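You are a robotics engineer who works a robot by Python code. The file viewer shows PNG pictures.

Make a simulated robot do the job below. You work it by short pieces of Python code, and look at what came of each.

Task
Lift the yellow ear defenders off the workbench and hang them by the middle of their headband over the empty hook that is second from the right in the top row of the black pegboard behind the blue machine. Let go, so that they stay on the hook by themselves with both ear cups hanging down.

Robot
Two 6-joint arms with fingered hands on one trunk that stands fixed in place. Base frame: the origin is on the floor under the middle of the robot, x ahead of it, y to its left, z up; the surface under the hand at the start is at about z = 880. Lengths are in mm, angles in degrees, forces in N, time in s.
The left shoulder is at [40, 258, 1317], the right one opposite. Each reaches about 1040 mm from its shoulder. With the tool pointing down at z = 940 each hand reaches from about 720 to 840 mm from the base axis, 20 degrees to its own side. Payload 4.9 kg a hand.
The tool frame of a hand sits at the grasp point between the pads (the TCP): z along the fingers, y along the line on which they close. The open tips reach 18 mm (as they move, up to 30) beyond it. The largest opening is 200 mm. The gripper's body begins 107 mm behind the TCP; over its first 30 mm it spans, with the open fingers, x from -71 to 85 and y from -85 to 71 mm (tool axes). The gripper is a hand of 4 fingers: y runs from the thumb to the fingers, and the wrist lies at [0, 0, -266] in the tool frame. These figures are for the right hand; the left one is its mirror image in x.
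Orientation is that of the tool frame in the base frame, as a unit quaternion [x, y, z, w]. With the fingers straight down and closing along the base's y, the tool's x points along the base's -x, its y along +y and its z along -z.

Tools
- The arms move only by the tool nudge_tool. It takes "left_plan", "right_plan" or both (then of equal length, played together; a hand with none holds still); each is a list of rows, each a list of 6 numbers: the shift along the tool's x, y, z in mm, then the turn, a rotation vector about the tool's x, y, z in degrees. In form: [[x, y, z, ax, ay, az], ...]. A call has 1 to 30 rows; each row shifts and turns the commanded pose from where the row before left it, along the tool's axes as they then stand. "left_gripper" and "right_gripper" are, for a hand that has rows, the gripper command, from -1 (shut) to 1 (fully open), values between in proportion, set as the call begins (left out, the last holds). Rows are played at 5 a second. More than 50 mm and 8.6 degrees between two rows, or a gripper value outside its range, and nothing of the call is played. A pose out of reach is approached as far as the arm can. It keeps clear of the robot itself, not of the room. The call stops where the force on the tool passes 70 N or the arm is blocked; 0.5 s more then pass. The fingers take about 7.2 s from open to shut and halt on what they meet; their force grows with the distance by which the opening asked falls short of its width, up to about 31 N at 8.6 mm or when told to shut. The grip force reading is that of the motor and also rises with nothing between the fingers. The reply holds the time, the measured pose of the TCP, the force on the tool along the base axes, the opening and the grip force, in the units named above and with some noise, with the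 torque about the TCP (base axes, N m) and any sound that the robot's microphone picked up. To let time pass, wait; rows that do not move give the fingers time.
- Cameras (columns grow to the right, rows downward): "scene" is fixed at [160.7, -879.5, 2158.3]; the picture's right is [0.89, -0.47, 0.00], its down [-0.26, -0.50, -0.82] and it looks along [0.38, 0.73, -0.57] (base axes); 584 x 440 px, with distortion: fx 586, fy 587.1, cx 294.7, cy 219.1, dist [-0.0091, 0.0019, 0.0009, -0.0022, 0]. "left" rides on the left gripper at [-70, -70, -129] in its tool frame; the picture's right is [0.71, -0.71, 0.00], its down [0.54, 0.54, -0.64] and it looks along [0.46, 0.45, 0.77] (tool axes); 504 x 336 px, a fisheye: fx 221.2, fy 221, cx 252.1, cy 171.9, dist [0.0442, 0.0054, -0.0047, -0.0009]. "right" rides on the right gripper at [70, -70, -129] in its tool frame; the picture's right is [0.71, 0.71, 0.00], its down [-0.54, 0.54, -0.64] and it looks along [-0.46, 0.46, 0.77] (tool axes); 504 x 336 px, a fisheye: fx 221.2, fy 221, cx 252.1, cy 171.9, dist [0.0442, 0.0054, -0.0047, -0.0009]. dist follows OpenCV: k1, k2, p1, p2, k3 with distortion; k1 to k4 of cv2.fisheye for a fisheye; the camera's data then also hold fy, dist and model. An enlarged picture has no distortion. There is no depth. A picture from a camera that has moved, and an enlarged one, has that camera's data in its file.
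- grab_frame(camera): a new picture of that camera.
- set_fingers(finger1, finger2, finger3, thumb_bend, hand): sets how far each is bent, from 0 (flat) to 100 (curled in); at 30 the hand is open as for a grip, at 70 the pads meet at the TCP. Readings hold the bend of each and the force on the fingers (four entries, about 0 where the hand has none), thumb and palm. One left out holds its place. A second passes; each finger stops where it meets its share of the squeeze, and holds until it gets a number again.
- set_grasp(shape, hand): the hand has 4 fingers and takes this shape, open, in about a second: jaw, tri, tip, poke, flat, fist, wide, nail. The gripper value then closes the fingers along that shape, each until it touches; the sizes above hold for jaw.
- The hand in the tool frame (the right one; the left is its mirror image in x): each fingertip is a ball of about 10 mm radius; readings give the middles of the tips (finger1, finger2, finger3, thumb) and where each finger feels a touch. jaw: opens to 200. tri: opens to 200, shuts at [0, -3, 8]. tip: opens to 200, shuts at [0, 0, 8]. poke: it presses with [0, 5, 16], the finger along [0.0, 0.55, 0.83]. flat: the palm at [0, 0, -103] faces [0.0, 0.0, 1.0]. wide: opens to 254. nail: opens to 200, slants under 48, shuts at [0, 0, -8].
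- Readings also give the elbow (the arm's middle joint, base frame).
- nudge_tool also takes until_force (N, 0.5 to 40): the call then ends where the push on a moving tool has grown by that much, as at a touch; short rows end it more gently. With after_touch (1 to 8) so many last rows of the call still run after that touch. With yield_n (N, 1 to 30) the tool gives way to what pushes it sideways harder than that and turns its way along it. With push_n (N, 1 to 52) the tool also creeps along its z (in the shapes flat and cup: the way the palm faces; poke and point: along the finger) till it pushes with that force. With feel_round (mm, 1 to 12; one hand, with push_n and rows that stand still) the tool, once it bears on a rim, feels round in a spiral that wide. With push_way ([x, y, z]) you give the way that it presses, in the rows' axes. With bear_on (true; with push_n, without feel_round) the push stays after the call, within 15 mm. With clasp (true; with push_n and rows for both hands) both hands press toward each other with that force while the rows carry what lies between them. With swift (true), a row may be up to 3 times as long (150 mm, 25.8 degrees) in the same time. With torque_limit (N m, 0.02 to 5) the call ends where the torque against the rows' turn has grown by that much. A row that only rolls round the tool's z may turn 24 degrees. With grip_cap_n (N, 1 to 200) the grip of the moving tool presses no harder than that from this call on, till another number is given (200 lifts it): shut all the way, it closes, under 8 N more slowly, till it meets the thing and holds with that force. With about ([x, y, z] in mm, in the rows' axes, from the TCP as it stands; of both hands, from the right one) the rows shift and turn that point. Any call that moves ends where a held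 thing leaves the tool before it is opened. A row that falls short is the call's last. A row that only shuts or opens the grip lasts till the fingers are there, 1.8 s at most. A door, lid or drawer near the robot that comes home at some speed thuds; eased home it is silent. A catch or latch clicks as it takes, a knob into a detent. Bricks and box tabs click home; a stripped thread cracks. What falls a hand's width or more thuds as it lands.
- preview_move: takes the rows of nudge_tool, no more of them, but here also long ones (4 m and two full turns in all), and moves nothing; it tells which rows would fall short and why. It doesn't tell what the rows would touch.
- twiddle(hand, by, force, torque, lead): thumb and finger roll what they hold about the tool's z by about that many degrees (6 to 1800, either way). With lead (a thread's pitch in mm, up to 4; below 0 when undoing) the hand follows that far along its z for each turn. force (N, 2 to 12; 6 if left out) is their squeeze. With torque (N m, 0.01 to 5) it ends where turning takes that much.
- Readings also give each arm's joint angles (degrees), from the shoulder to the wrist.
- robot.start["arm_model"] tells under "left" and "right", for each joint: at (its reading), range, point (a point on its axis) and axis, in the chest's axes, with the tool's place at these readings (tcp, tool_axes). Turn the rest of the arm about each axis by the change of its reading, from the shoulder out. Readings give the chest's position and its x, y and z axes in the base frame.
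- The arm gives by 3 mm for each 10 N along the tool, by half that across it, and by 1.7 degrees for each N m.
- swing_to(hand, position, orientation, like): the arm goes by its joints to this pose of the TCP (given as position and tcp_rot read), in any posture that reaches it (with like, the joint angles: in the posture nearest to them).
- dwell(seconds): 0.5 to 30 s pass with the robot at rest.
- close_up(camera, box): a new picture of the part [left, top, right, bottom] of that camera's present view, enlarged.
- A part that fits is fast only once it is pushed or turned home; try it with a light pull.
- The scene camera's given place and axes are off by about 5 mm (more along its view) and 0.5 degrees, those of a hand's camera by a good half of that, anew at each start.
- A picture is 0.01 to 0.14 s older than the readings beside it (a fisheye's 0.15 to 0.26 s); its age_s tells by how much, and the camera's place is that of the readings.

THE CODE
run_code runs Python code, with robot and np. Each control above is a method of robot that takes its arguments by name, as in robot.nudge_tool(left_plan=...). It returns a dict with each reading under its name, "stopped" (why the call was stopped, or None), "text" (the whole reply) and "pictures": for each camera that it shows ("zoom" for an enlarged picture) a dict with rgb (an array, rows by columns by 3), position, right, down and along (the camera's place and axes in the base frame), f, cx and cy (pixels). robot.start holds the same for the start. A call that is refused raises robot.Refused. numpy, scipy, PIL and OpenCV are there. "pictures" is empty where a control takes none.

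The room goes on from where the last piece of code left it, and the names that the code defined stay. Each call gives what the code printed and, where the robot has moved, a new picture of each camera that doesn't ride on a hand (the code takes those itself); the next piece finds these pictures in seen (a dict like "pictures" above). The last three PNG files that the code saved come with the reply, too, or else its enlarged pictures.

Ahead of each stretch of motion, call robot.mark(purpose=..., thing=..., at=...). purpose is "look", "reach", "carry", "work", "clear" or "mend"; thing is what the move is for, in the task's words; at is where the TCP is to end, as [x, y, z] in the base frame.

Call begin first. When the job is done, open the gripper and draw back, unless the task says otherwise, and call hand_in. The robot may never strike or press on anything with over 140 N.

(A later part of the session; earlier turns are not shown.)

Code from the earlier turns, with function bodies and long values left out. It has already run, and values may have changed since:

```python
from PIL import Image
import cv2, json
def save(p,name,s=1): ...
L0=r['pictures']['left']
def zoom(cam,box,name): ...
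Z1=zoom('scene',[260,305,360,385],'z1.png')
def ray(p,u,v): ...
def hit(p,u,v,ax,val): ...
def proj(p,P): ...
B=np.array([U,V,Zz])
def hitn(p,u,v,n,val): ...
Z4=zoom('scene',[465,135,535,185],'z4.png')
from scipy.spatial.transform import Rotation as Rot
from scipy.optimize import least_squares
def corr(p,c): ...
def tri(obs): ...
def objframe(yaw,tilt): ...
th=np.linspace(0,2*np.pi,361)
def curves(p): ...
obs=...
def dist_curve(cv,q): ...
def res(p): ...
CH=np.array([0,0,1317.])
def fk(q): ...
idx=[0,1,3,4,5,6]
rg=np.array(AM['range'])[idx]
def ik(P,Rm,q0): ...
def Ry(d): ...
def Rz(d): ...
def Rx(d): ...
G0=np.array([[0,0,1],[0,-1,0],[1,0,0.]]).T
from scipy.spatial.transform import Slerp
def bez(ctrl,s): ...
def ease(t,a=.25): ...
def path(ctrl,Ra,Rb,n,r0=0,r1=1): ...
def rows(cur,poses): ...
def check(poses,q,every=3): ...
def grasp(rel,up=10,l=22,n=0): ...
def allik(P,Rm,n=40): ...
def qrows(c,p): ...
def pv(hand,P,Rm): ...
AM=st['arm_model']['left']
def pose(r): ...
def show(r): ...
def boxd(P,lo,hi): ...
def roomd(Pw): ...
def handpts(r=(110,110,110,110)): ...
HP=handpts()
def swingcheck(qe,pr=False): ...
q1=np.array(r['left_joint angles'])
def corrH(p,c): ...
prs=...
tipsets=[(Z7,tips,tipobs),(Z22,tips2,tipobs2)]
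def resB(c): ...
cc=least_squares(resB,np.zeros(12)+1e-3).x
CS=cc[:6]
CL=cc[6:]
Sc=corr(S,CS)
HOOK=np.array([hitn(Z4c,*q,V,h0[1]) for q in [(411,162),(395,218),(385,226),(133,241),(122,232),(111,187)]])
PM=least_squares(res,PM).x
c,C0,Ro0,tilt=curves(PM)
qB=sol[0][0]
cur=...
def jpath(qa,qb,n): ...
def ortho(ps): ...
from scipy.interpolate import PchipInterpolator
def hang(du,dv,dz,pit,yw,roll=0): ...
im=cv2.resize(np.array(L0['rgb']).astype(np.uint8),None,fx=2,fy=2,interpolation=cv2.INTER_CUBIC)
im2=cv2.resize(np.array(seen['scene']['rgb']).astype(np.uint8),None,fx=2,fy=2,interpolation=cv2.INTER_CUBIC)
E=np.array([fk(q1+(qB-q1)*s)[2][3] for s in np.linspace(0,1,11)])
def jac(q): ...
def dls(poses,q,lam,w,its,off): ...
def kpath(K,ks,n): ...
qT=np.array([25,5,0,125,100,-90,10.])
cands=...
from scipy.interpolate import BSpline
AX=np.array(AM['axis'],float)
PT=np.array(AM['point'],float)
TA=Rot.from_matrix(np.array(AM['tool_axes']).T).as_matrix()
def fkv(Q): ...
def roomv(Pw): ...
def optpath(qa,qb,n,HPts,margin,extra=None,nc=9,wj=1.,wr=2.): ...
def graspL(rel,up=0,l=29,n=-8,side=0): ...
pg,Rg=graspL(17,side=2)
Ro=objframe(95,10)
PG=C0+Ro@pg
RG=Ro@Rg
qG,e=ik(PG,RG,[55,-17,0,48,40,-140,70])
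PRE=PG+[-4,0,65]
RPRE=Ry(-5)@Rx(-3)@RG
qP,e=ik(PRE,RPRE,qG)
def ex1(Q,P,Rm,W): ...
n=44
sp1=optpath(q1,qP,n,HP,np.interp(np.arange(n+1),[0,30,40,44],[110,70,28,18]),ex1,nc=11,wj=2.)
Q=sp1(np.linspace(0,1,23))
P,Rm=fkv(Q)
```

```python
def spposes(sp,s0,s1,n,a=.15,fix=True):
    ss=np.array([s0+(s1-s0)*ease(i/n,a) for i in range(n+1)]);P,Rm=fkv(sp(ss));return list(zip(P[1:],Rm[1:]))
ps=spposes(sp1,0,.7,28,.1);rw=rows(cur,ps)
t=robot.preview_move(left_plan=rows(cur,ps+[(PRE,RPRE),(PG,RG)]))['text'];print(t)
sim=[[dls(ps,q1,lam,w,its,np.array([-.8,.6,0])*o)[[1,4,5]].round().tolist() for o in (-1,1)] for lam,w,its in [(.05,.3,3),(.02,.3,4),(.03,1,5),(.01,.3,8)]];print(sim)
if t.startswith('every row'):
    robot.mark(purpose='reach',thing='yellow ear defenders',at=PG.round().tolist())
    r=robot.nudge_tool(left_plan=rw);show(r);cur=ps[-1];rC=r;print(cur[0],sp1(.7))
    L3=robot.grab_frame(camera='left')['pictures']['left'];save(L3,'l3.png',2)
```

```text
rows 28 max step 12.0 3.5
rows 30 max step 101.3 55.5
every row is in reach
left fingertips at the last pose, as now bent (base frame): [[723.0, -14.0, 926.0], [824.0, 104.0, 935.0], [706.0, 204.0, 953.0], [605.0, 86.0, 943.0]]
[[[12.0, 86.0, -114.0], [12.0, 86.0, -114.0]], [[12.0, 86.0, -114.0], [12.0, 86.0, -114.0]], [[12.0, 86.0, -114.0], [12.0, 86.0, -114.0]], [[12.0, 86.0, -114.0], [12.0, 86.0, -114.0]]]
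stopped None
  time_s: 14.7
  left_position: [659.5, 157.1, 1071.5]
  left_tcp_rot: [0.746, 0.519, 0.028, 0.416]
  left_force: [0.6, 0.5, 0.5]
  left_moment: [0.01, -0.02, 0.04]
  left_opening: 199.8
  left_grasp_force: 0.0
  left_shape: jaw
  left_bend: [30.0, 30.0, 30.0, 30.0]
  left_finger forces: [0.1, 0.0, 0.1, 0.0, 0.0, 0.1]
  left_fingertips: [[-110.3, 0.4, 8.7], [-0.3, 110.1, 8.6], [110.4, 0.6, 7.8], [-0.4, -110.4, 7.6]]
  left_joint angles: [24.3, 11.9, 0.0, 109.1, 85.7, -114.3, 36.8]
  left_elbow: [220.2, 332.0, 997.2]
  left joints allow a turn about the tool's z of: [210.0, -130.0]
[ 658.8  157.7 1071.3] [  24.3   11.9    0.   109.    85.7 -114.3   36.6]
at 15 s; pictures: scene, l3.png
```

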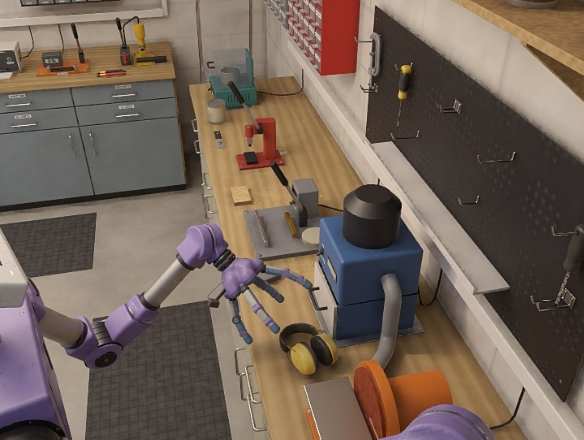

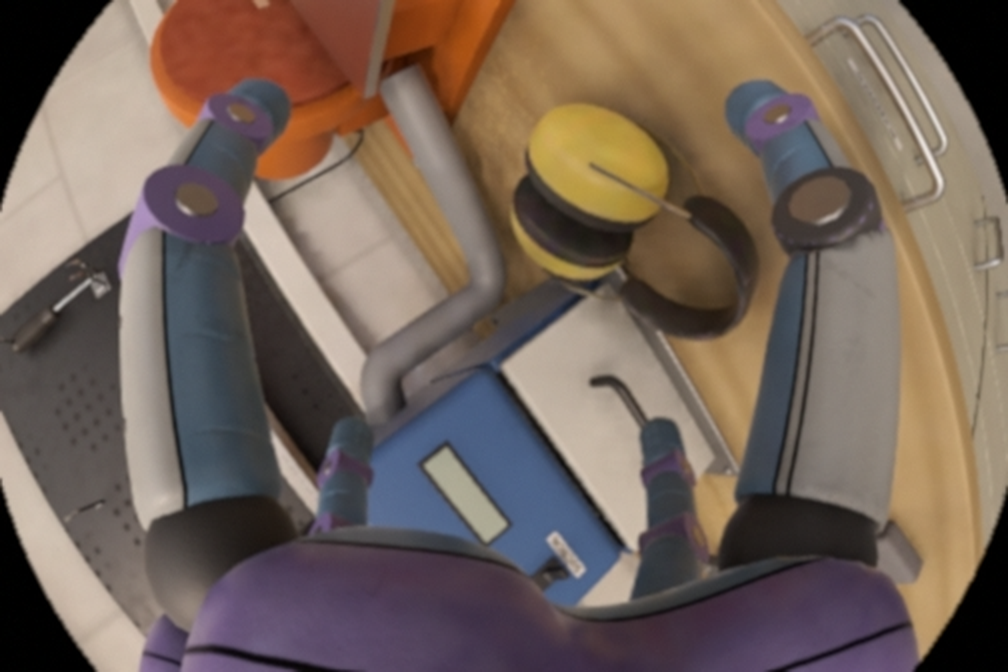

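```python
Z31=zoom('left',[15,230,70,285],'z31.png')
Z32=zoom('scene',[205,245,345,355],'z32.png')
Z30=zoom('left',[240,40,390,190],'z30.png')
def overlay(z,c,name,s=2):
    im=cv2.resize(np.array(z['rgb']).astype(np.uint8),None,fx=s,fy=s,interpolation=cv2.INTER_CUBIC)
    for k,v in c.items():
        q=(proj(z,v)*s).round().astype(np.int32)
        if k.startswith('piv'): [cv2.circle(im,tuple(map(int,w)),4,(0,255,0),1) for w in q]
        else: cv2.polylines(im,[q],False,(255,0,0),1)
    Image.fromarray(im).save(name)
overlay(corrH(Z30,CL),curves(PM)[0],'z30.png')
print(proj(corrH(Z31,CL),HOOK));save(Z31,'z31.png',2);save(Z32,'z32.png',2)
Pm,Rm=pose(rC);tips3=Pm+np.array(rC['left_fingertips'])@Rm.T;print(proj(corr(Z32,CS),tips3)*2)
```

```text
z31.png (504, 504, 3) {'position': array([ 514.6,  185.8, 1137.2]), 'right': array([-0.2,  0.6, -0.7]), 'down': array([0.3, 0.8, 0.6]), 'along': array([ 0.9, -0.1, -0.4]), 'f': 279.0, 'cx': 598.1, 'cy': -94.4, 'age_s': 0.237}
z32.png (443, 584, 3) {'position': array([ 160.7, -879.5, 2158.3]), 'right': array([ 0.9, -0.5,  0. ]), 'down': array([-0.3, -0.5, -0.8]), 'along': array([ 0.4,  0.7, -0.6]), 'f': 2361.8, 'cx': 371.1, 'cy': -104.1, 'age_s': 0.072}
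z30.png (504, 504, 3) {'position': array([ 514.6,  185.8, 1137.2]), 'right': array([-0.2,  0.6, -0.7]), 'down': array([0.3, 0.8, 0.6]), 'along': array([ 0.9, -0.1, -0.4]), 'f': 585.2, 'cx': 35.5, 'cy': 448.9, 'age_s': 0.237}
[[235.7  49.1]
 [247.8  41.6]
 [248.2  41.1]
 [200.4  60.2]
 [194.7  63. ]
 [176.7  72.9]]
[[596.7 675.1]
 [855.7 326.7]
 [633.6 433. ]
 [379.  762.5]]
at 15 s; pictures: z30.png, z31.png, z32.png
```

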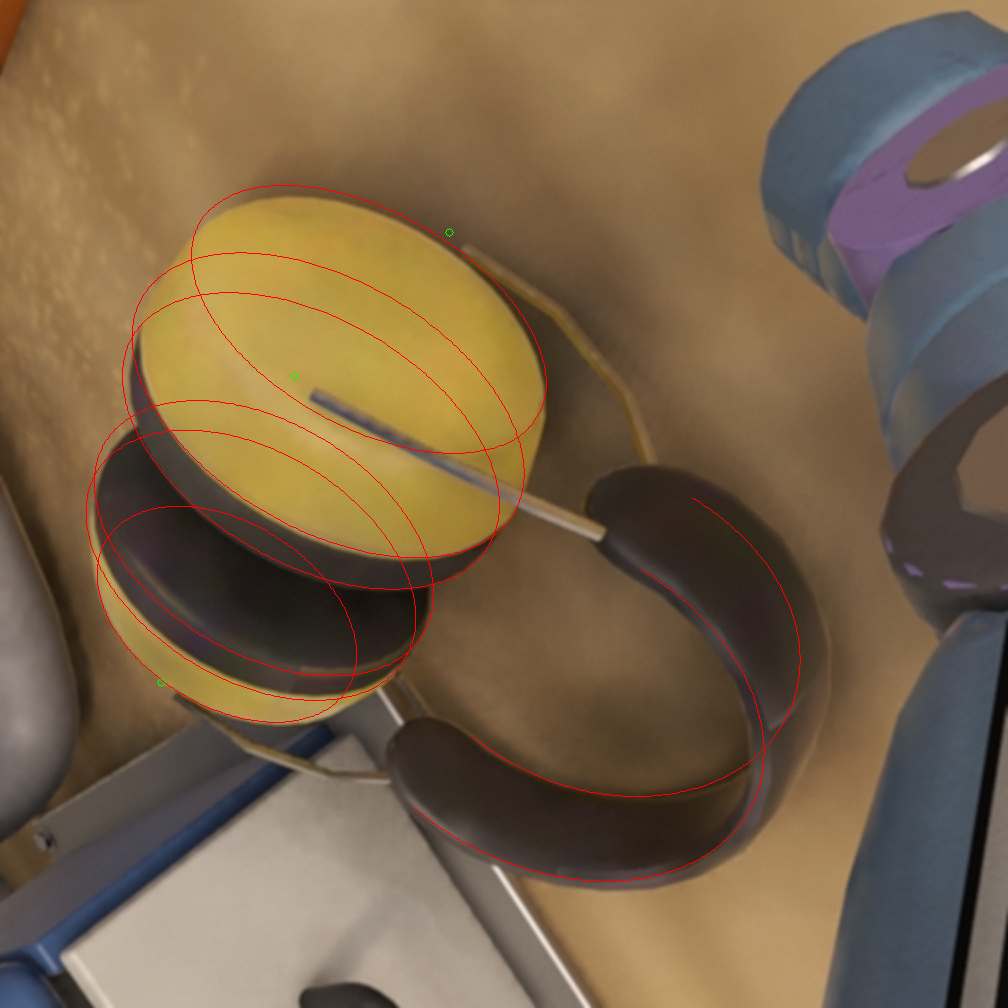

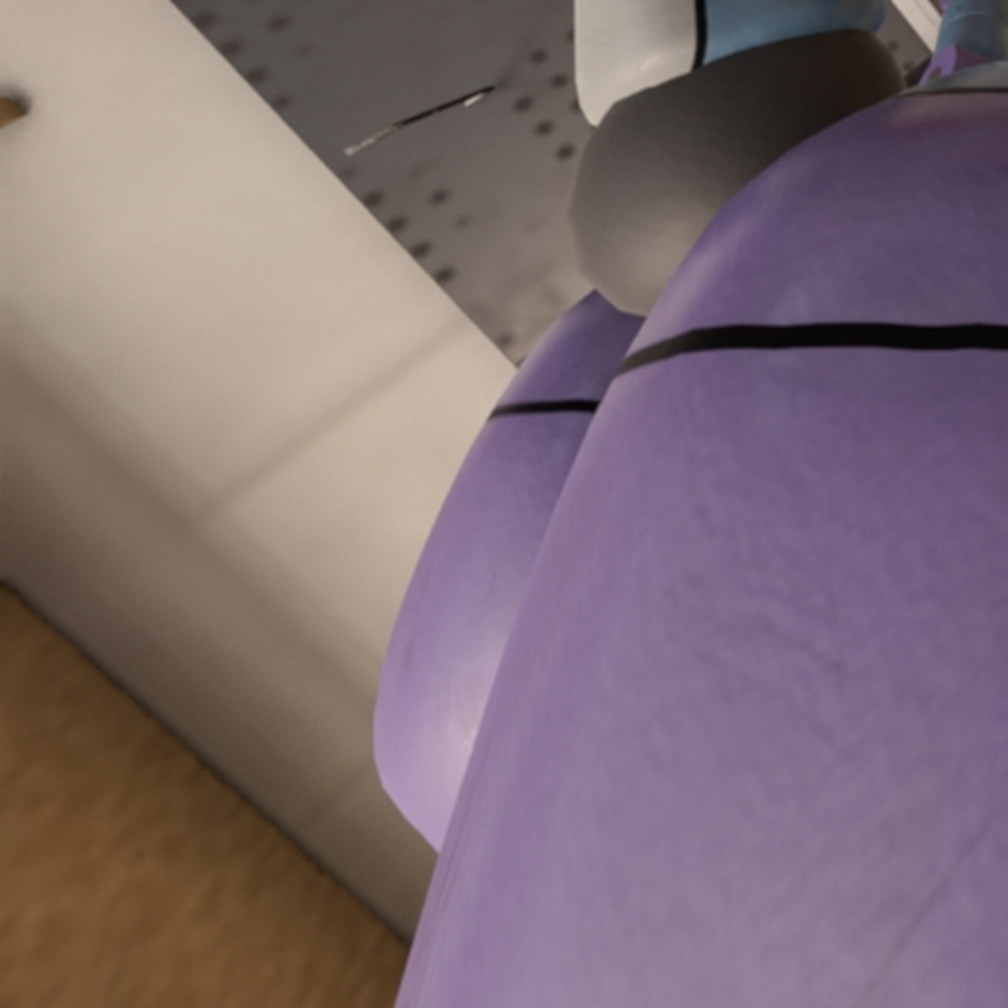

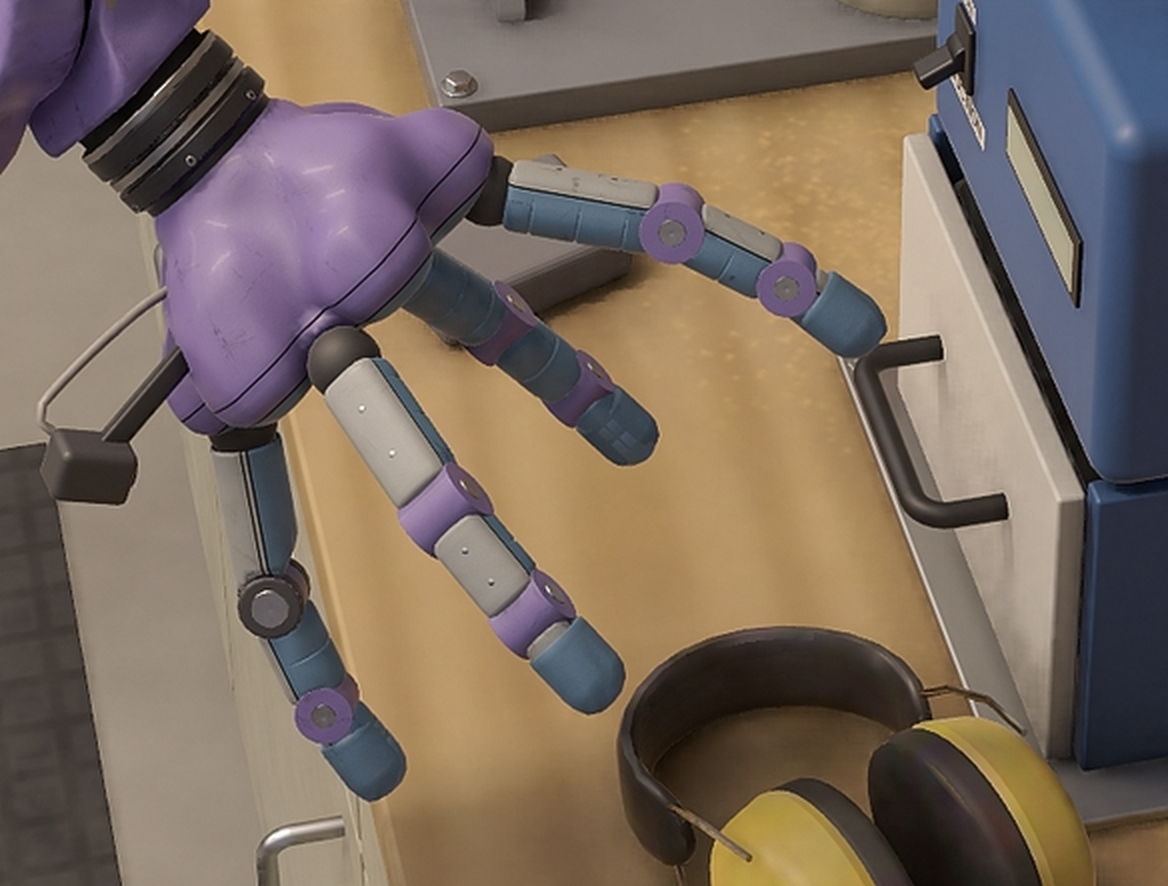

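```python
new=[('hooktip',(Z4,111,187),(Z31,174.5,76)),('hookbend',(Z4,391,222),(Z31,245.5,45)),
('pivLu',(Z1,214,258),(Z30,156,197.5)),('pivLl',(Z1,221.5,361),(Z30,231,123.5)),('pivRu',(Z1,400.5,171.5),(Z30,87.5,348)),
('wsLu',(Z1,158,222.5),(Z30,302,268)),('wsRu',(Z1,330,144.5),(Z30,195,389)),('drawer top',(Z32,1061/2,501/2),(Z30,31,478)),('drawer bot',(Z1,418,188),(Z30,177,368.5))]
prs+=new;tipsets.append((Z32,tips3,np.array([(592,680),(855,326),(629,435),(375,768)])/2))
cc=least_squares(resB,cc).x;CS=cc[:6];CL=cc[6:];print(np.round(cc,2).tolist())
TP={}
for nm,s,l in new:
    P,e=tri([(corr(s[0],CS),*s[1:]),(corrH(l[0],CL),*l[1:])]);print(nm,P,B@P,e);TP[nm]=P
Z1c=corr(Z1,CS);Z30c=corrH(Z30,CL)
def curves(p,Ro=None,C=None):
    x,y,z,yaw,tilt,a_,b_,lr,lo,so,lc,sc,Rb,hb,wb,Hb=p
    if Ro is None: Ro=objframe(yaw,tilt);C=np.array([x,y,z])
    E=lambda l,s:np.c_[b_*s*np.cos(th),0*th+l,a_*s*np.sin(th)]
    ph=np.radians(np.linspace(-10,190,201))
    Bd=lambda n,dr:np.c_[0*ph+n,(Rb+dr)*np.cos(ph),hb+(Hb+dr)*np.sin(ph)]
    d=dict(rimL=E(lr,1),rimR=E(-lr,1),outL=E(lo,so),outR=E(-lo,so),cuL=E(lc,sc),cuR=E(-lc,sc),bt=Bd(-wb,0),bb=Bd(wb-3,-3))
    return {k:C+v@Ro.T for k,v in d.items()},C,Ro
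obs2={'rimL':[(140,350),(160,425),(230,495),(330,547),(420,558),(490,542)],'cuL':[(130,390),(165,480),(260,557),(380,590),(460,575)],'cuR':[(120,440),(96,490),(150,590),(260,660),(431,600),(415,650)],'rimR':[(130,605),(210,672),(300,697)],'outL':[(215,218),(290,197),(380,210),(460,250),(525,320),(546,390)],'outR':[(120,645),(200,707),(280,724)],
'bt':[(640,568),(720,640),(758,730),(745,810),(680,868),(600,883),(510,865),(420,812)],'bb':[(480,738),(550,782),(640,795),(720,782)]}
p0=np.array([743,98,920,93,10,50,40,29,53,.82,18,.97,53,83,19,53.])
def res(p):
    c=curves(p)[0];r=[]
    for z,ob in [(Z1c,obs),(Z30c,obs2)]:
        for k,o in ob.items():
            cv=proj(z,c[k])*2; r+=[dist_curve(cv,np.array(q))/4 for q in o]
    return np.r_[r,(p-p0)/np.array([50,50,20,30,10,15,15,15,15,.3,10,.1,20,6,10,20])]
PM=least_squares(res,p0).x;print(np.round(PM,2).tolist());c,C0,Ro0=curves(PM);overlay(Z30c,c,'z30.png');overlay(Z1c,c,'fit.png')
for k in ['pivLu','pivLl','pivRu','wsLu','wsRu']: print(k,Ro0.T@(TP[k]-C0))
```

```text
[0.12, 0.14, -0.29, 7.53, 3.61, -1.6, -0.01, -0.06, -0.29, -0.84, -1.05, 2.5]
hooktip [1056.4  -61.6 1540.6] [1037.9  205.8 1540.6] [0.7 0.7]
hookbend [1140.7  -83.  1519.4] [1125.   206.2 1519.4] [1.7 1.7]
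pivLu [689.7 104.2 951.4] [641.4 274.1 951.4] [0. 0.]
pivLl [688.   92.7 889.4] [642.6 262.6 889.4] [0.3 0.3]
pivRu [800.7 110.9 951.8] [747.2 308.5 951.8] [0.4 0.4]
wsLu [689.2 164.  920.7] [625.9 331.9 920.7] [0.1 0.1]
wsRu [793.5 169.3 921.5] [725.5 363.2 921.5] [0.1 0.1]
drawer top [ 834.2  146.4 1017.6] [ 770.6  351.3 1017.6] [0.9 0.9]
drawer bot [836.4 148.7 887.4] [772.2 354.  887.4] [0.1 0.1]
[744.49, 98.11, 920.42, 93.74, 9.83, 49.85, 41.79, 29.01, 52.42, 0.84, 17.76, 1.0, 52.94, 81.36, 17.05, 53.73]
pivLu [-32.2  54.3   4.2]
pivLl [30.8 56.8  3.6]
pivRu [-32.5 -56.9   3.6]
wsLu [-12.2  50.8  68.3]
wsRu [-12.6 -53.5  66.7]
at 15 s; pictures: z30.png, fit.png
```

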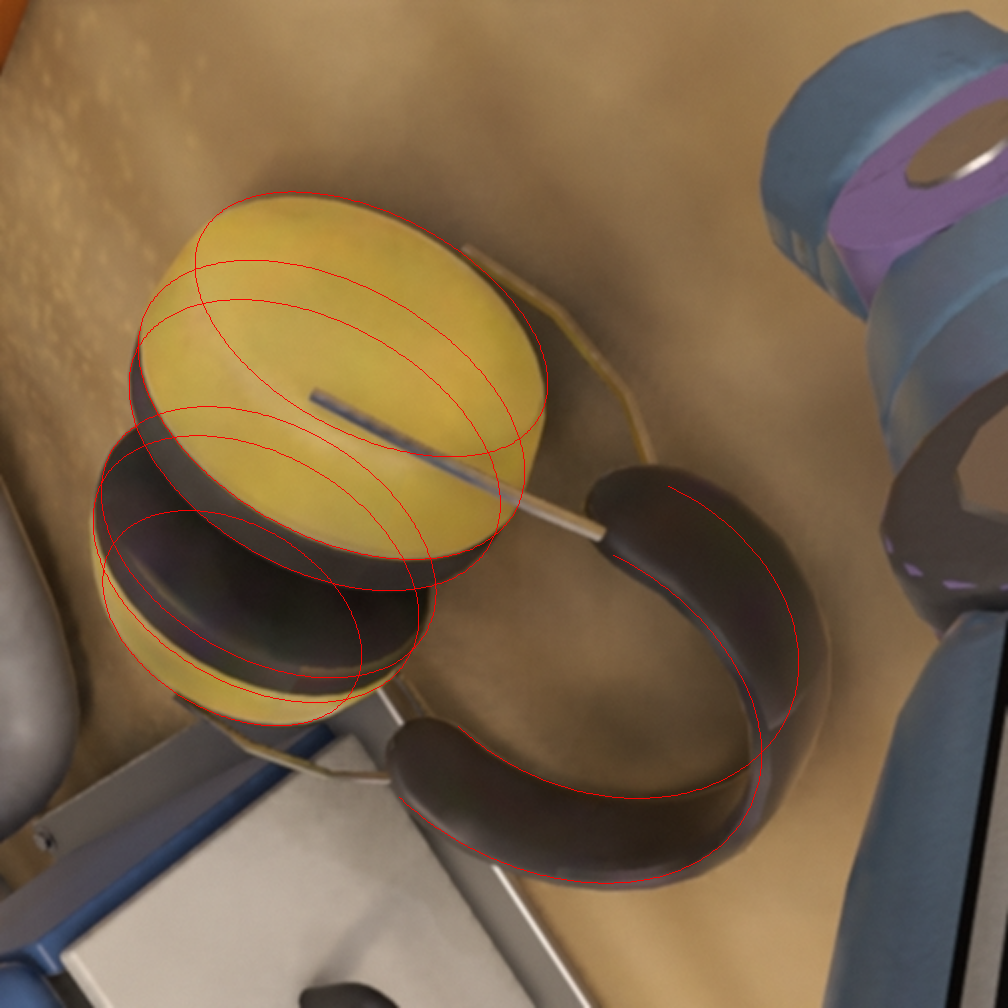

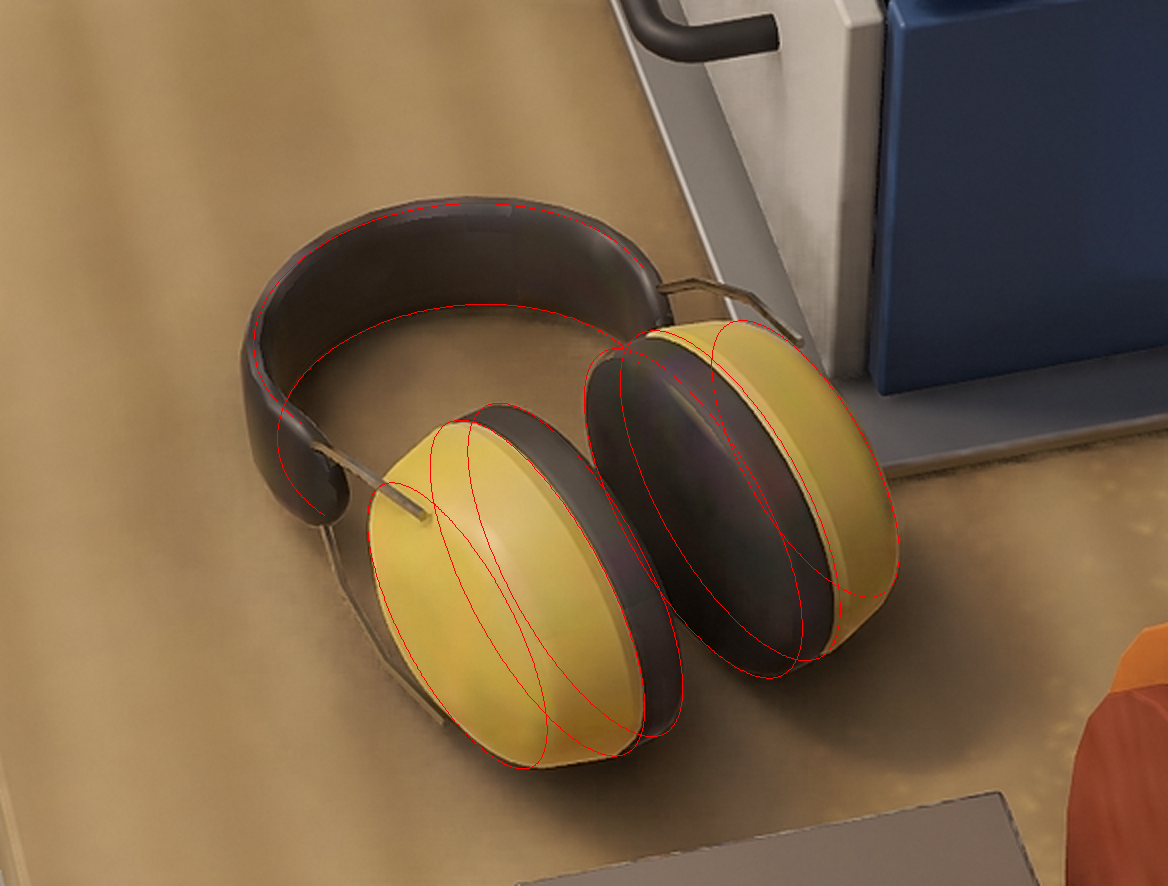

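```python
from scipy.spatial import cKDTree
def objcloud(step=12):
    o=[];t=np.radians(np.arange(0,360,step))
    for sg in (1,-1):
        for l,s in [(12,.85),(18,1),(24,1),(30,1),(37,.95),(44,.9),(52,.84),(57,.7),(59,.5),(60,.3),(60,.1)]: o.append(np.c_[41.8*s*np.cos(t),0*t+sg*l,50*s*np.sin(t)])
        for sn in (1,-1): o.append(np.array([[sn*np.interp(u,[3,45,68],[33,28,13]),sg*np.interp(u,[3,45,68],[57,57,53]),u] for u in range(3,69,8)]))
    ph=np.radians(np.arange(-20,201,step/2))
    for n_ in (-19,0,19):
        for r_ in (50,57): o.append(np.c_[0*ph+n_,r_*np.cos(ph),81.4+r_*np.sin(ph)])
    return np.vstack(o)
OC=objcloud(6);tree=cKDTree(C0+OC@Ro0.T)
pg,Rg=graspL(17,up=-4,l=28,n=-11,side=2.5);PG=C0+Ro0@pg;RG=Ro0@Rg
qG,e=ik(PG,RG,qG);print(PG,qG,e)
FT=np.array([[*(np.array(d)*rr),z] for d in [(-1,0),(0,1),(1,0),(0,-1)] for rr,z in [(110,8),(108,-18),(92,-60)]],float)
n=24
def ex2(Q,P,Rm,W):
    T=P[:,None]+np.einsum('nij,kj->nki',Rm,FT);d=tree.query(T.reshape(-1,3))[0].reshape(len(P),-1).min(1)-10
    return 8*np.maximum(np.interp(P[:,2],[960,1000],[11,20])-d,0)
qc=sp1(.7);sp2=optpath(qc,qG,n,HP,np.interp(np.arange(n+1),[0,12,24],[40,22,15]),ex2,nc=7,wj=1.)
ps=spposes(sp2,0,1,24,.2);ps[-1]=(PG,RG)
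for (p,r_),s in list(zip(ps,[ease(i/24,.2) for i in range(1,25)]))[1::2]: print(sp2(s),p,roomv(p+HP@r_.T).min().round(),(tree.query(p+FT@r_.T)[0].min()-10).round())
rw=rows(cur,ps);print(robot.preview_move(left_plan=rw)['text']);print(PG+FT[::3]@RG.T)
```

```text
[717.6  92.  949.8] [  54.5  -17.7    0.    50.1   38.  -141.6   68. ] 8.520569176853613e-13
[  24.7   10.9    0.   108.6   84.8 -115.8   37.5] [ 660.4  156.3 1068.5] 71.0 95.0
[  26.     7.7    0.   107.3   81.9 -120.1   40.1] [ 665.4  152.1 1059.9] 62.0 87.0
[  28.1    3.     0.   104.7   77.4 -126.4   43.7] [ 673.   145.5 1046.9] 50.0 76.0
[  30.4   -1.5    0.   101.2   72.4 -132.1   47.2] [ 680.5  138.6 1033.5] 38.0 66.0
[  33.    -5.6    0.    96.9   67.1 -136.9   50.5] [ 687.7  131.8 1020.5] 29.0 56.0
[  35.8   -9.1    0.    91.5   61.7 -140.7   53.6] [ 694.3  124.8 1007.7] 24.0 49.0
[  38.8  -11.9    0.    85.2   56.3 -143.2   56.7] [700.4 117.9 995.1] 22.0 42.0
[  42.3  -14.2    0.    77.7   51.1 -144.6   59.8] [706.1 110.9 982.8] 22.0 31.0
[  46.1  -15.8    0.    69.1   46.2 -144.8   62.8] [711.  104.1 970.8] 24.0 19.0
[  50.3  -17.     0.    59.5   41.7 -143.8   65.7] [715.   97.5 959.3] 24.0 14.0
[  53.4  -17.5    0.    52.6   38.9 -142.3   67.4] [717.   93.4 952.1] 21.0 13.0
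[  54.5  -17.7    0.    50.1   38.  -141.6   68. ] [717.6  92.  949.8] 20.0 13.0
rows 24 max step 8.5 3.4
every row is in reach
left fingertips at the last pose, as now bent (base frame): [[723.0, -16.0, 929.0], [827.0, 99.0, 937.0], [711.0, 202.0, 956.0], [607.0, 86.0, 947.0]]
[[722.9 -16.  928.2]
 [826.9  99.3 937.1]
 [711.5 202.  955.6]
 [607.5  86.7 946.6]]
at 15 s; pictures: scene
```

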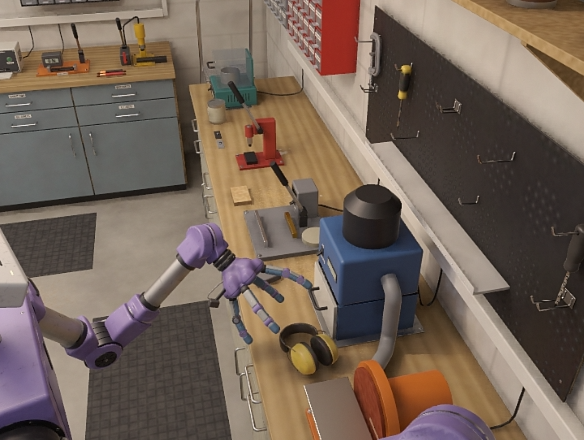

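```python
ps=spposes(sp2,0,1,18,.2);ps[-1]=(PG,RG);rw=rows(cur,ps)
robot.mark(purpose='reach',thing='yellow ear defenders',at=PG.round().tolist())
r=robot.nudge_tool(left_plan=rw);show(r);cur=ps[-1];rD=r;print(cur[0],np.degrees(Rot.from_matrix(pose(r)[1]@RG.T).as_rotvec()))
L4=robot.grab_frame(camera='left')['pictures']['left'];overlay(corrH(L4,CL),curves(PM)[0],'l4.png')
Z40=zoom('scene',[250,290,370,400],'z40.png');overlay(corr(Z40,CS),curves(PM)[0],'z40.png')
```

```text
rows 18 max step 11.3 4.6
stopped None
  time_s: 18.8
  left_position: [717.4, 90.8, 948.8]
  left_tcp_rot: [0.687, 0.724, 0.027, -0.061]
  left_force: [-0.2, 0.2, 0.2]
  left_moment: [0.04, 0.05, 0.04]
  left_opening: 199.8
  left_grasp_force: 0.1
  left_shape: jaw
  left_bend: [30.0, 30.0, 30.0, 30.0]
  left_finger forces: [0.0, 0.0, 0.0, 0.0, 0.0, 0.1]
  left_fingertips: [[-110.3, 0.4, 8.7], [-0.3, 110.1, 8.6], [110.4, 0.6, 7.8], [-0.4, -110.4, 7.6]]
  left_joint angles: [54.6, -17.7, 0.0, 49.8, 38.0, -141.6, 67.9]
  left_elbow: [349.7, 144.1, 1139.7]
  left joints allow a turn about the tool's z of: [240.0, -100.0]
[717.6  92.  949.8] [ 0.   0.1 -0.1]
z40.png (443, 584, 3) {'position': array([ 160.7, -879.5, 2158.3]), 'right': array([ 0.9, -0.5,  0. ]), 'down': array([-0.3, -0.5, -0.8]), 'along': array([ 0.4,  0.7, -0.6]), 'f': 2360.1, 'cx': 229.7, 'cy': -285.0, 'age_s': 0.09}
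at 19 s; pictures: scene, l4.png, z40.png
```

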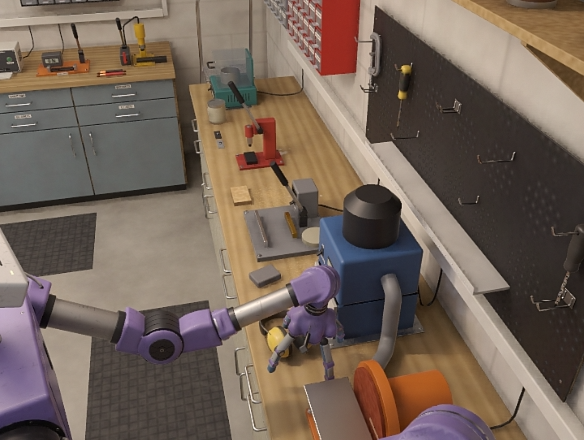

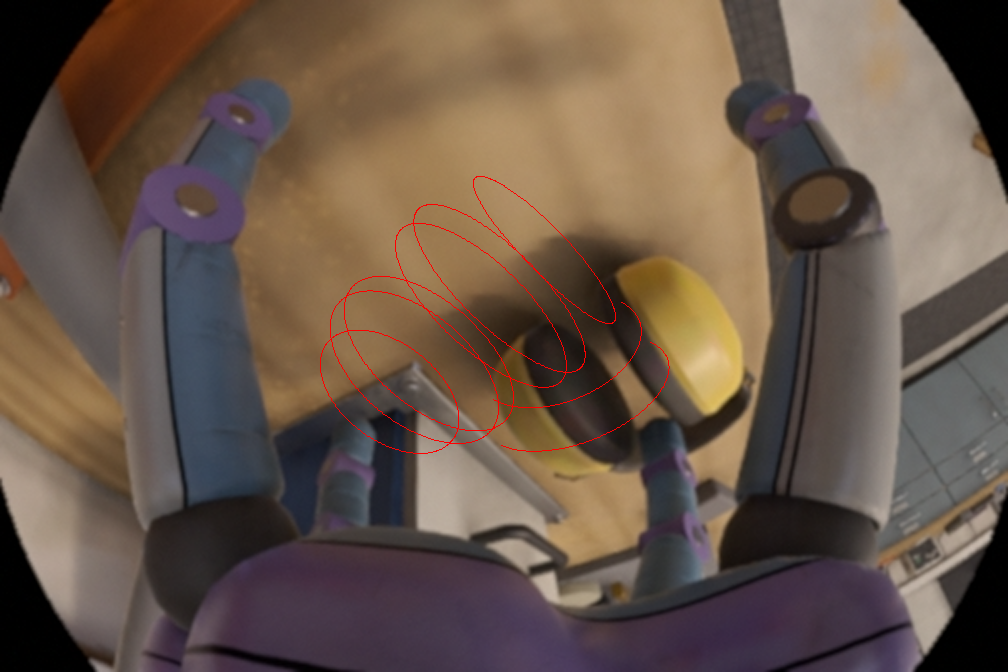

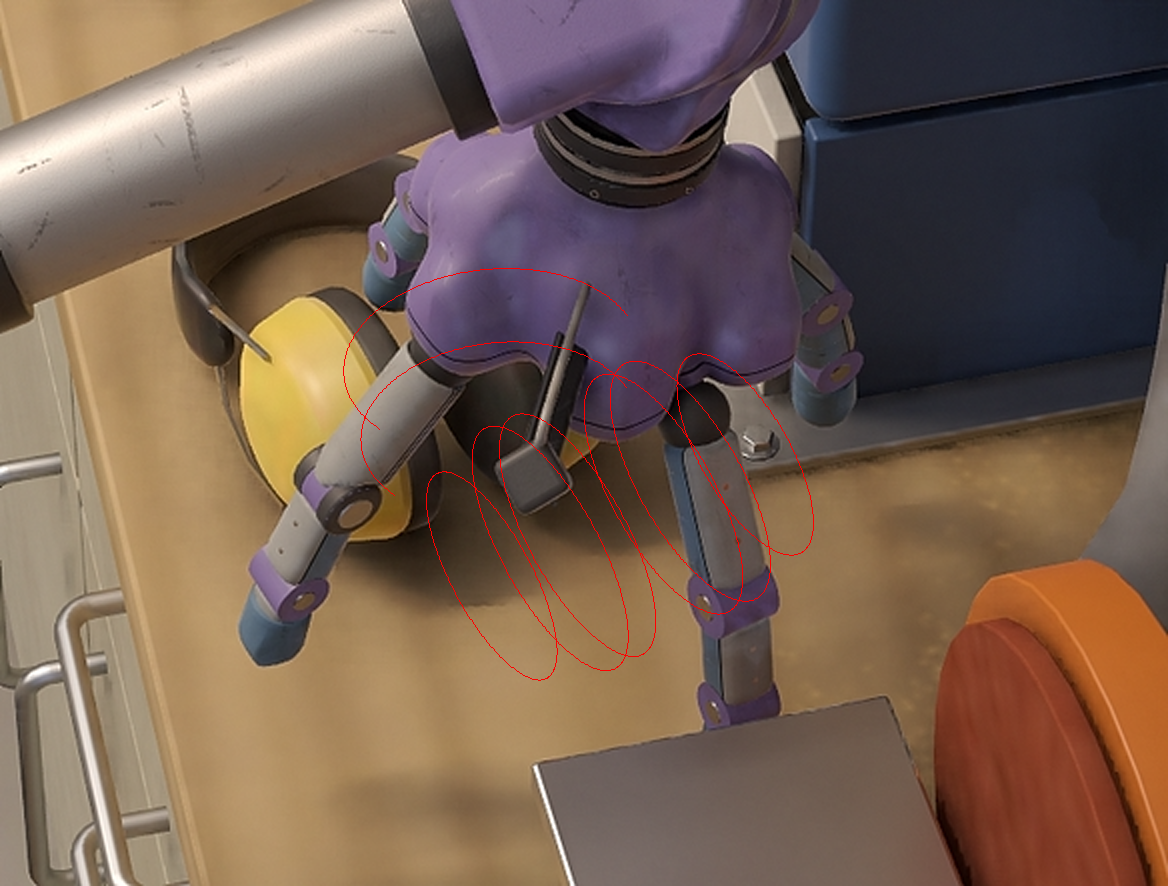

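```python
Z41=zoom('left',[240,110,390,260],'z41.png');Z42=zoom('scene',[245,290,335,365],'z42.png')
save(Z41,'z41.png',2);save(Z42,'z42.png',2)
```

```text
z41.png (504, 504, 3) {'position': array([ 657.9,    2.8, 1071.2]), 'right': array([-0.7,  0.7,  0.1]), 'down': array([0.5, 0.5, 0.7]), 'along': array([ 0.4,  0.6, -0.7]), 'f': 629.3, 'cx': 36.1, 'cy': 204.4, 'age_s': 0.255}
z42.png (443, 584, 3) {'position': array([ 160.7, -879.5, 2158.3]), 'right': array([ 0.9, -0.5,  0. ]), 'down': array([-0.3, -0.5, -0.8]), 'along': array([ 0.4,  0.7, -0.6]), 'f': 3464.8, 'cx': 319.3, 'cy': -418.4, 'age_s': 0.09}
at 19 s; pictures: z41.png, z42.png
```

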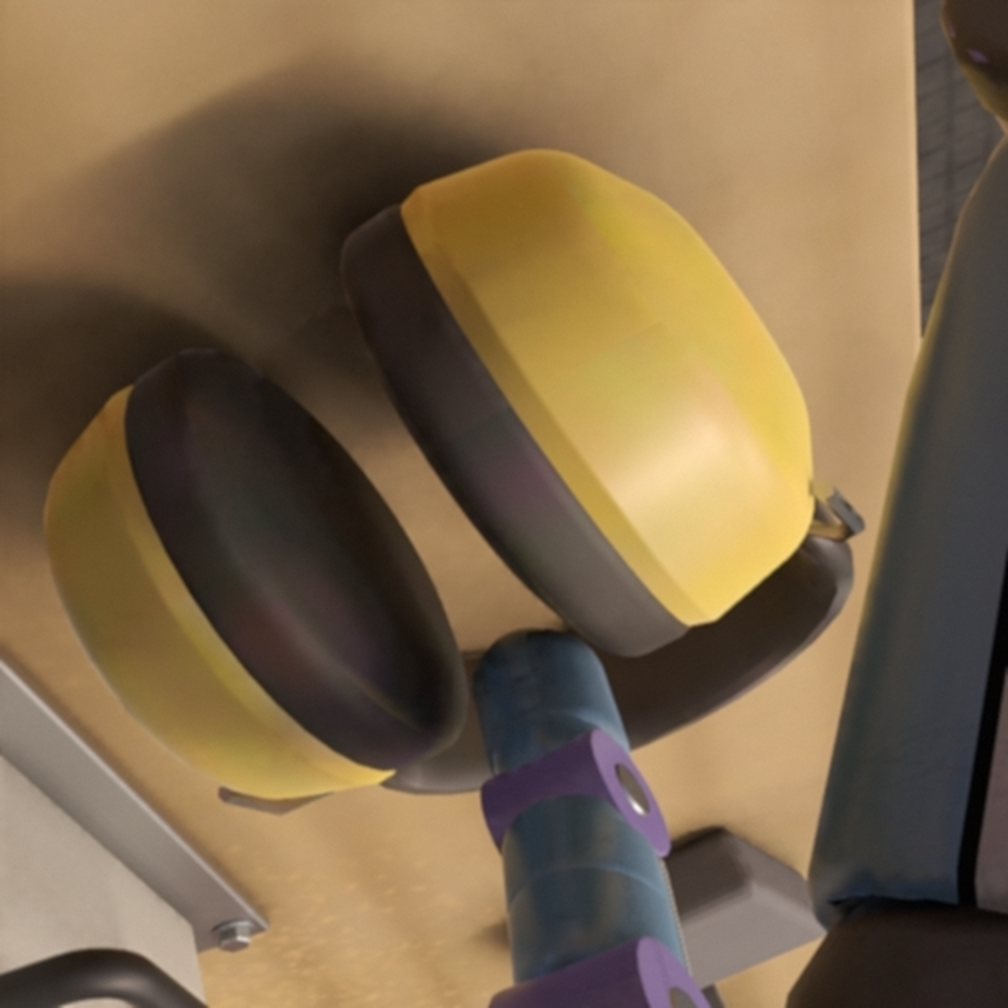

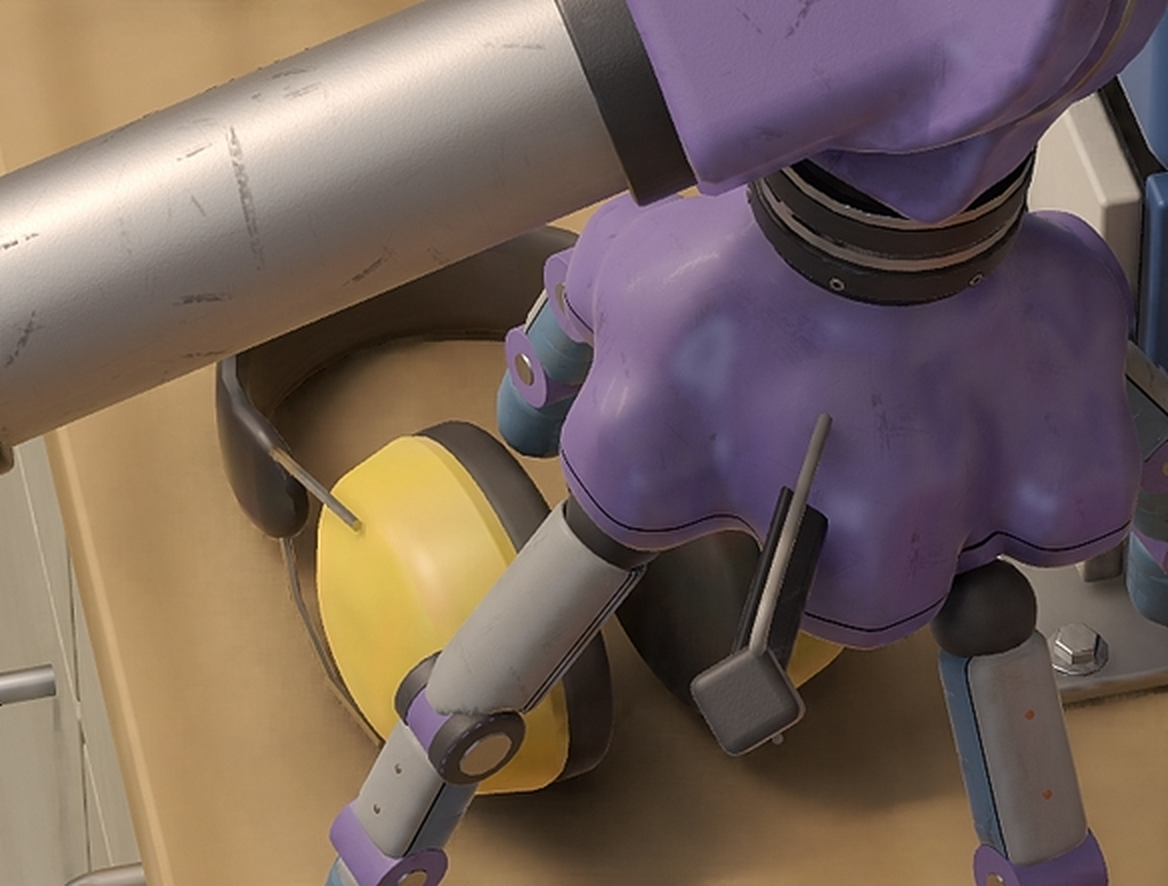

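```python
OP={k:Ro0.T@(TP[k]-C0) for k in ['pivLu','pivLl','pivRu','wsLu','wsRu']}
def fitpose(views,C,Ro):
    def mk(x): return C+x[:3],Rot.from_rotvec(np.radians(x[3:])).as_matrix()@Ro
    def f(x):
        C_,R_=mk(x);c=curves(PM,R_,C_)[0];r=[]
        for z,ob in views:
            for k,o in ob.items():
                if k in OP: r+=list((proj(z,C_+R_@OP[k])[0]*2-o)/3)
                else:
                    cv=proj(z,c[k])*2; r+=[dist_curve(cv,np.array(q))/6 for q in o]
        return np.array(r)
    s=least_squares(f,np.zeros(6)+.01,x_scale=5.,loss='soft_l1');print('rms',np.sqrt((s.fun**2).mean()));return mk(s.x)
Z41c=corrH(Z41,CL);Z42c=corr(Z42,CS)
Pp,e=tri([(Z41c,857/2,526/2),(Z42c,358/2,526/2)]);print(Pp,e)
v1={'pivLu':(857,526),'pivRu':(222,793),'rimL':[(402,210),(440,295),(500,390),(580,505),(640,580),(690,625)],'cuL':[(343,260),(370,355),(440,475),(530,585),(620,653)],'cuR':[(200,349),(290,395),(380,500),(450,630),(463,700)],'rimR':[(127,400),(140,510),(210,640),(300,740)],'outR':[(46,520),(70,630),(130,725)]}
v2={'pivLu':(358,526),'wsLu':(274,452),'rimL':[(420,436),(470,475),(512,545),(566,690),(564,770)],'cuL':[(460,421),(520,465),(605,640),(611,720)],'outL':[(319,560),(330,650)],'bt':[(230,380),(245,415)],'bb':[(290,392),(350,355),(430,340)]}
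Ri=objframe(85,9.8);C1,Ro1=fitpose([(Z41c,v1),(Z42c,v2)],Pp-Ri@OP['pivLu'],Ri)
print(C1,B@C1,C1-C0,'yaw',np.degrees(np.arctan2(Ro1[1,2],Ro1[0,2])),'tilt',np.degrees(np.arcsin(-Ro1[2,2])),np.degrees(np.arcsin(Ro1[2,1])))
c=curves(PM,Ro1,C1)[0];overlay(Z41c,c,'z41.png');overlay(Z42c,c,'z42.png')
Pm,Rm=pose(rD);T=Pm+FT@Rm.T;print((T[::3]-C1)@Ro1);tree=cKDTree(C1+OC@Ro1.T);print(tree.query(T)[0]-10)
```

```text
[654.2 184.7 963.3] [1.6 1.6]
rms 2.1586757791994033
[710.5 180.2 922.9] [642.4 353.  922.9] [-34.   82.1   2.4] yaw 89.53522251413763 tilt 10.509436746044784 1.839386296297603
[[  31.4  -14.6 -194.8]
 [  -1.8 -116.9  -82.5]
 [ -35.     0.2   14.4]
 [  -1.8  102.6  -97.9]]
[137.6 140.9 142.3  66.5  72.6  86.7   1.9  14.9  47.2  65.4  72.7  89.5]
at 19 s; pictures: z41.png, z42.png
```

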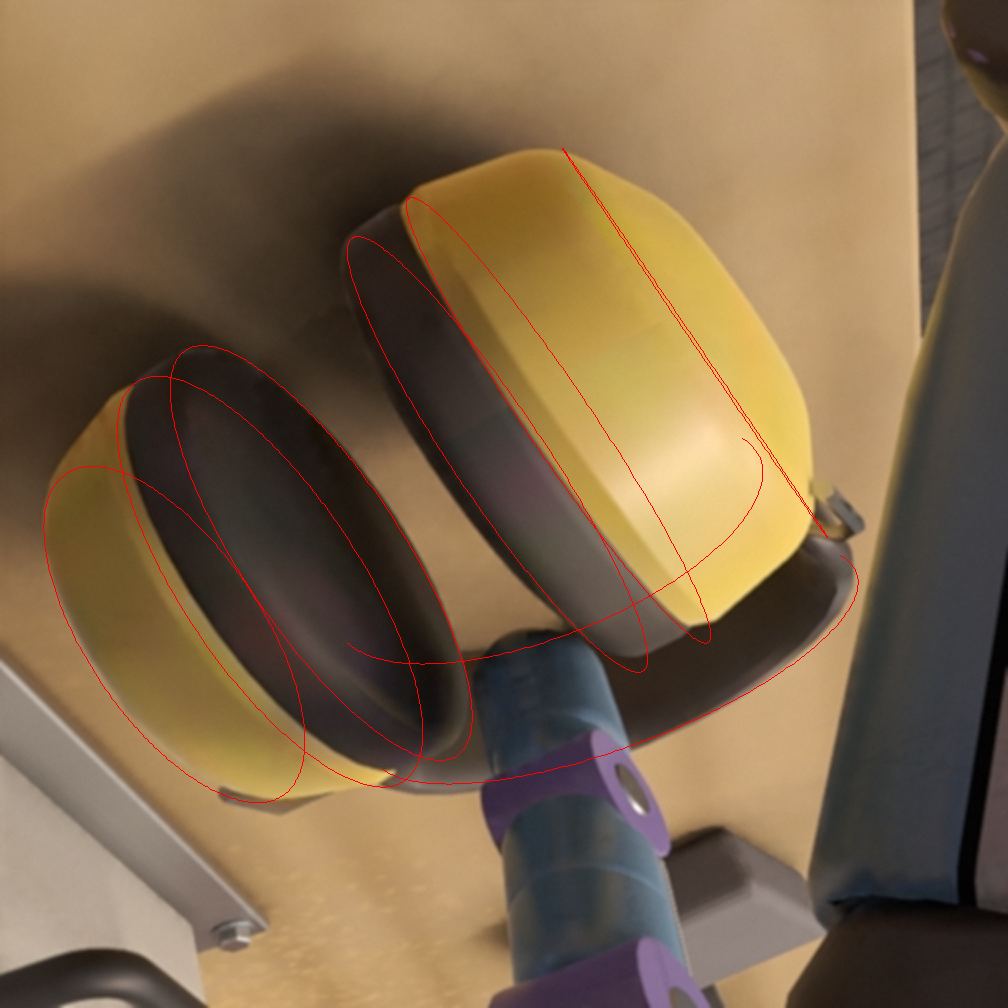

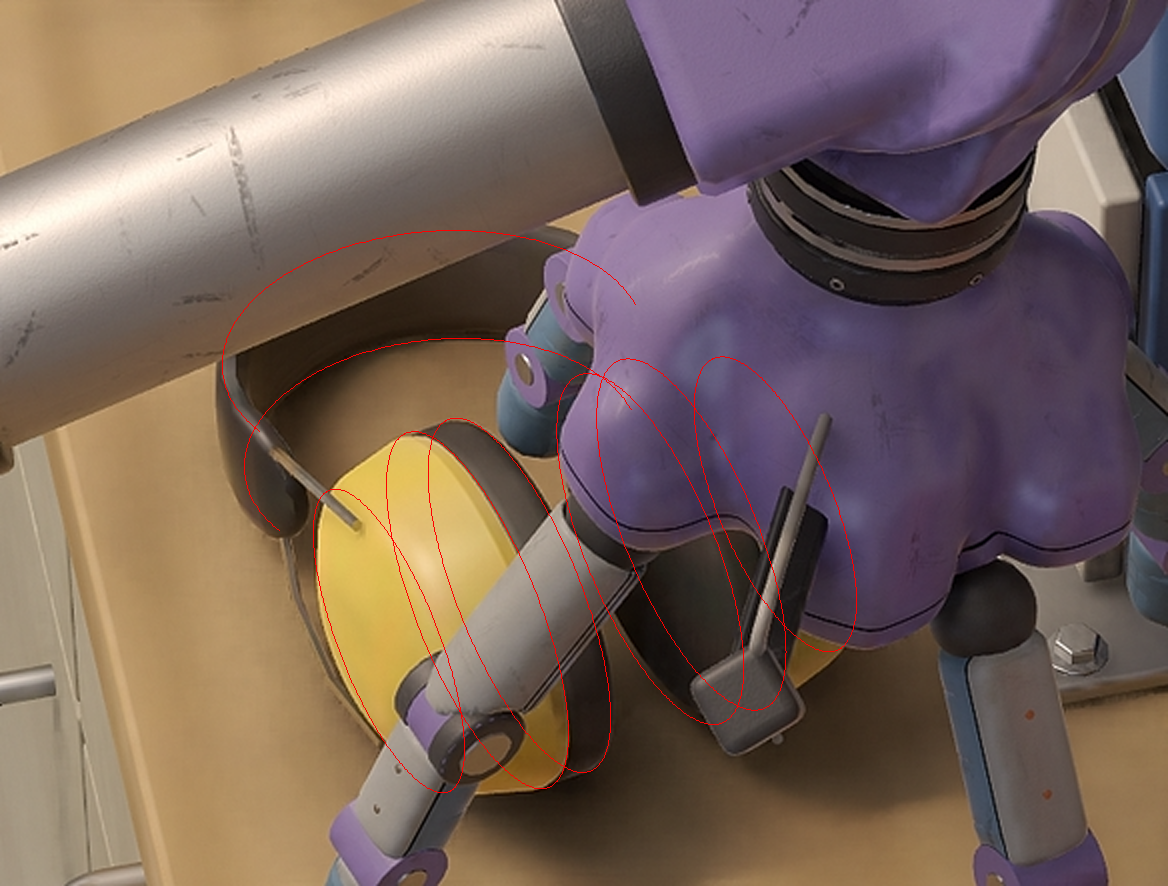

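```python
C1=np.array([710.3,180.5,921.]);Ro1=objframe(89.5,10);tree=cKDTree(C1+OC@Ro1.T)
pg,Rg=graspL(19,up=-4,l=28,n=-11,side=2.5);PG=C1+Ro1@pg;RG=Ro1@Rg
qG,e=ik(PG,RG,qG);print(PG,qG,e)
ps=path([cur[0],cur[0]+[0,22,22],PG+[8,-25,18],PG],cur[1],RG,12,.1,1)
for p,r_ in ps: print(p,(tree.query(p+FT@r_.T)[0]-10).reshape(4,3).min(1),roomv(p+HP@r_.T).min().round())
rw=rows(cur,ps);t=robot.preview_move(left_plan=rw)['text'];print(t)
```

```text
[683.  175.9 950.3] [  44.6  -13.1    0.    68.8   49.3 -158.5   69.1] 5.489600761941015e-13
[717.6  93.3 951. ] [135.4  65.7   2.7  64.6] 21.0
[717.1  97.5 954.5] [131.4  63.4   6.1  62.9] 19.0
[715.3 105.1 959.2] [124.3  58.8  11.   60.5] 12.0
[711.8 114.7 962.9] [115.4  52.7  15.7  58.6] 5.0
[707.4 124.4 964.7] [106.5  45.9  21.3  57.5] -0.0
[702.6 134.2 965. ] [96.5 38.8 27.3 57.7] 4.0
[697.6 143.8 963.9] [86.1 31.8 33.6 59.3] 11.0
[692.8 153.3 961.6] [76.1 25.6 39.7 62. ] 18.0
[688.3 162.6 958. ] [66.3 19.5 40.7 64.7] 24.0
[685.1 170.1 954.1] [58.5 15.5 36.7 66.9] 24.0
[683.5 174.5 951.3] [54.  13.5 33.4 68.2] 21.0
[683.  175.9 950.3] [52.5 12.7 32.2 68.7] 19.0
rows 12 max step 10.9 0.7
every row is in reach
left fingertips at the last pose, as now bent (base frame): [[680.0, 69.0, 925.0], [792.0, 175.0, 938.0], [685.0, 286.0, 960.0], [573.0, 179.0, 947.0]]
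at 19 s; pictures: scene
```

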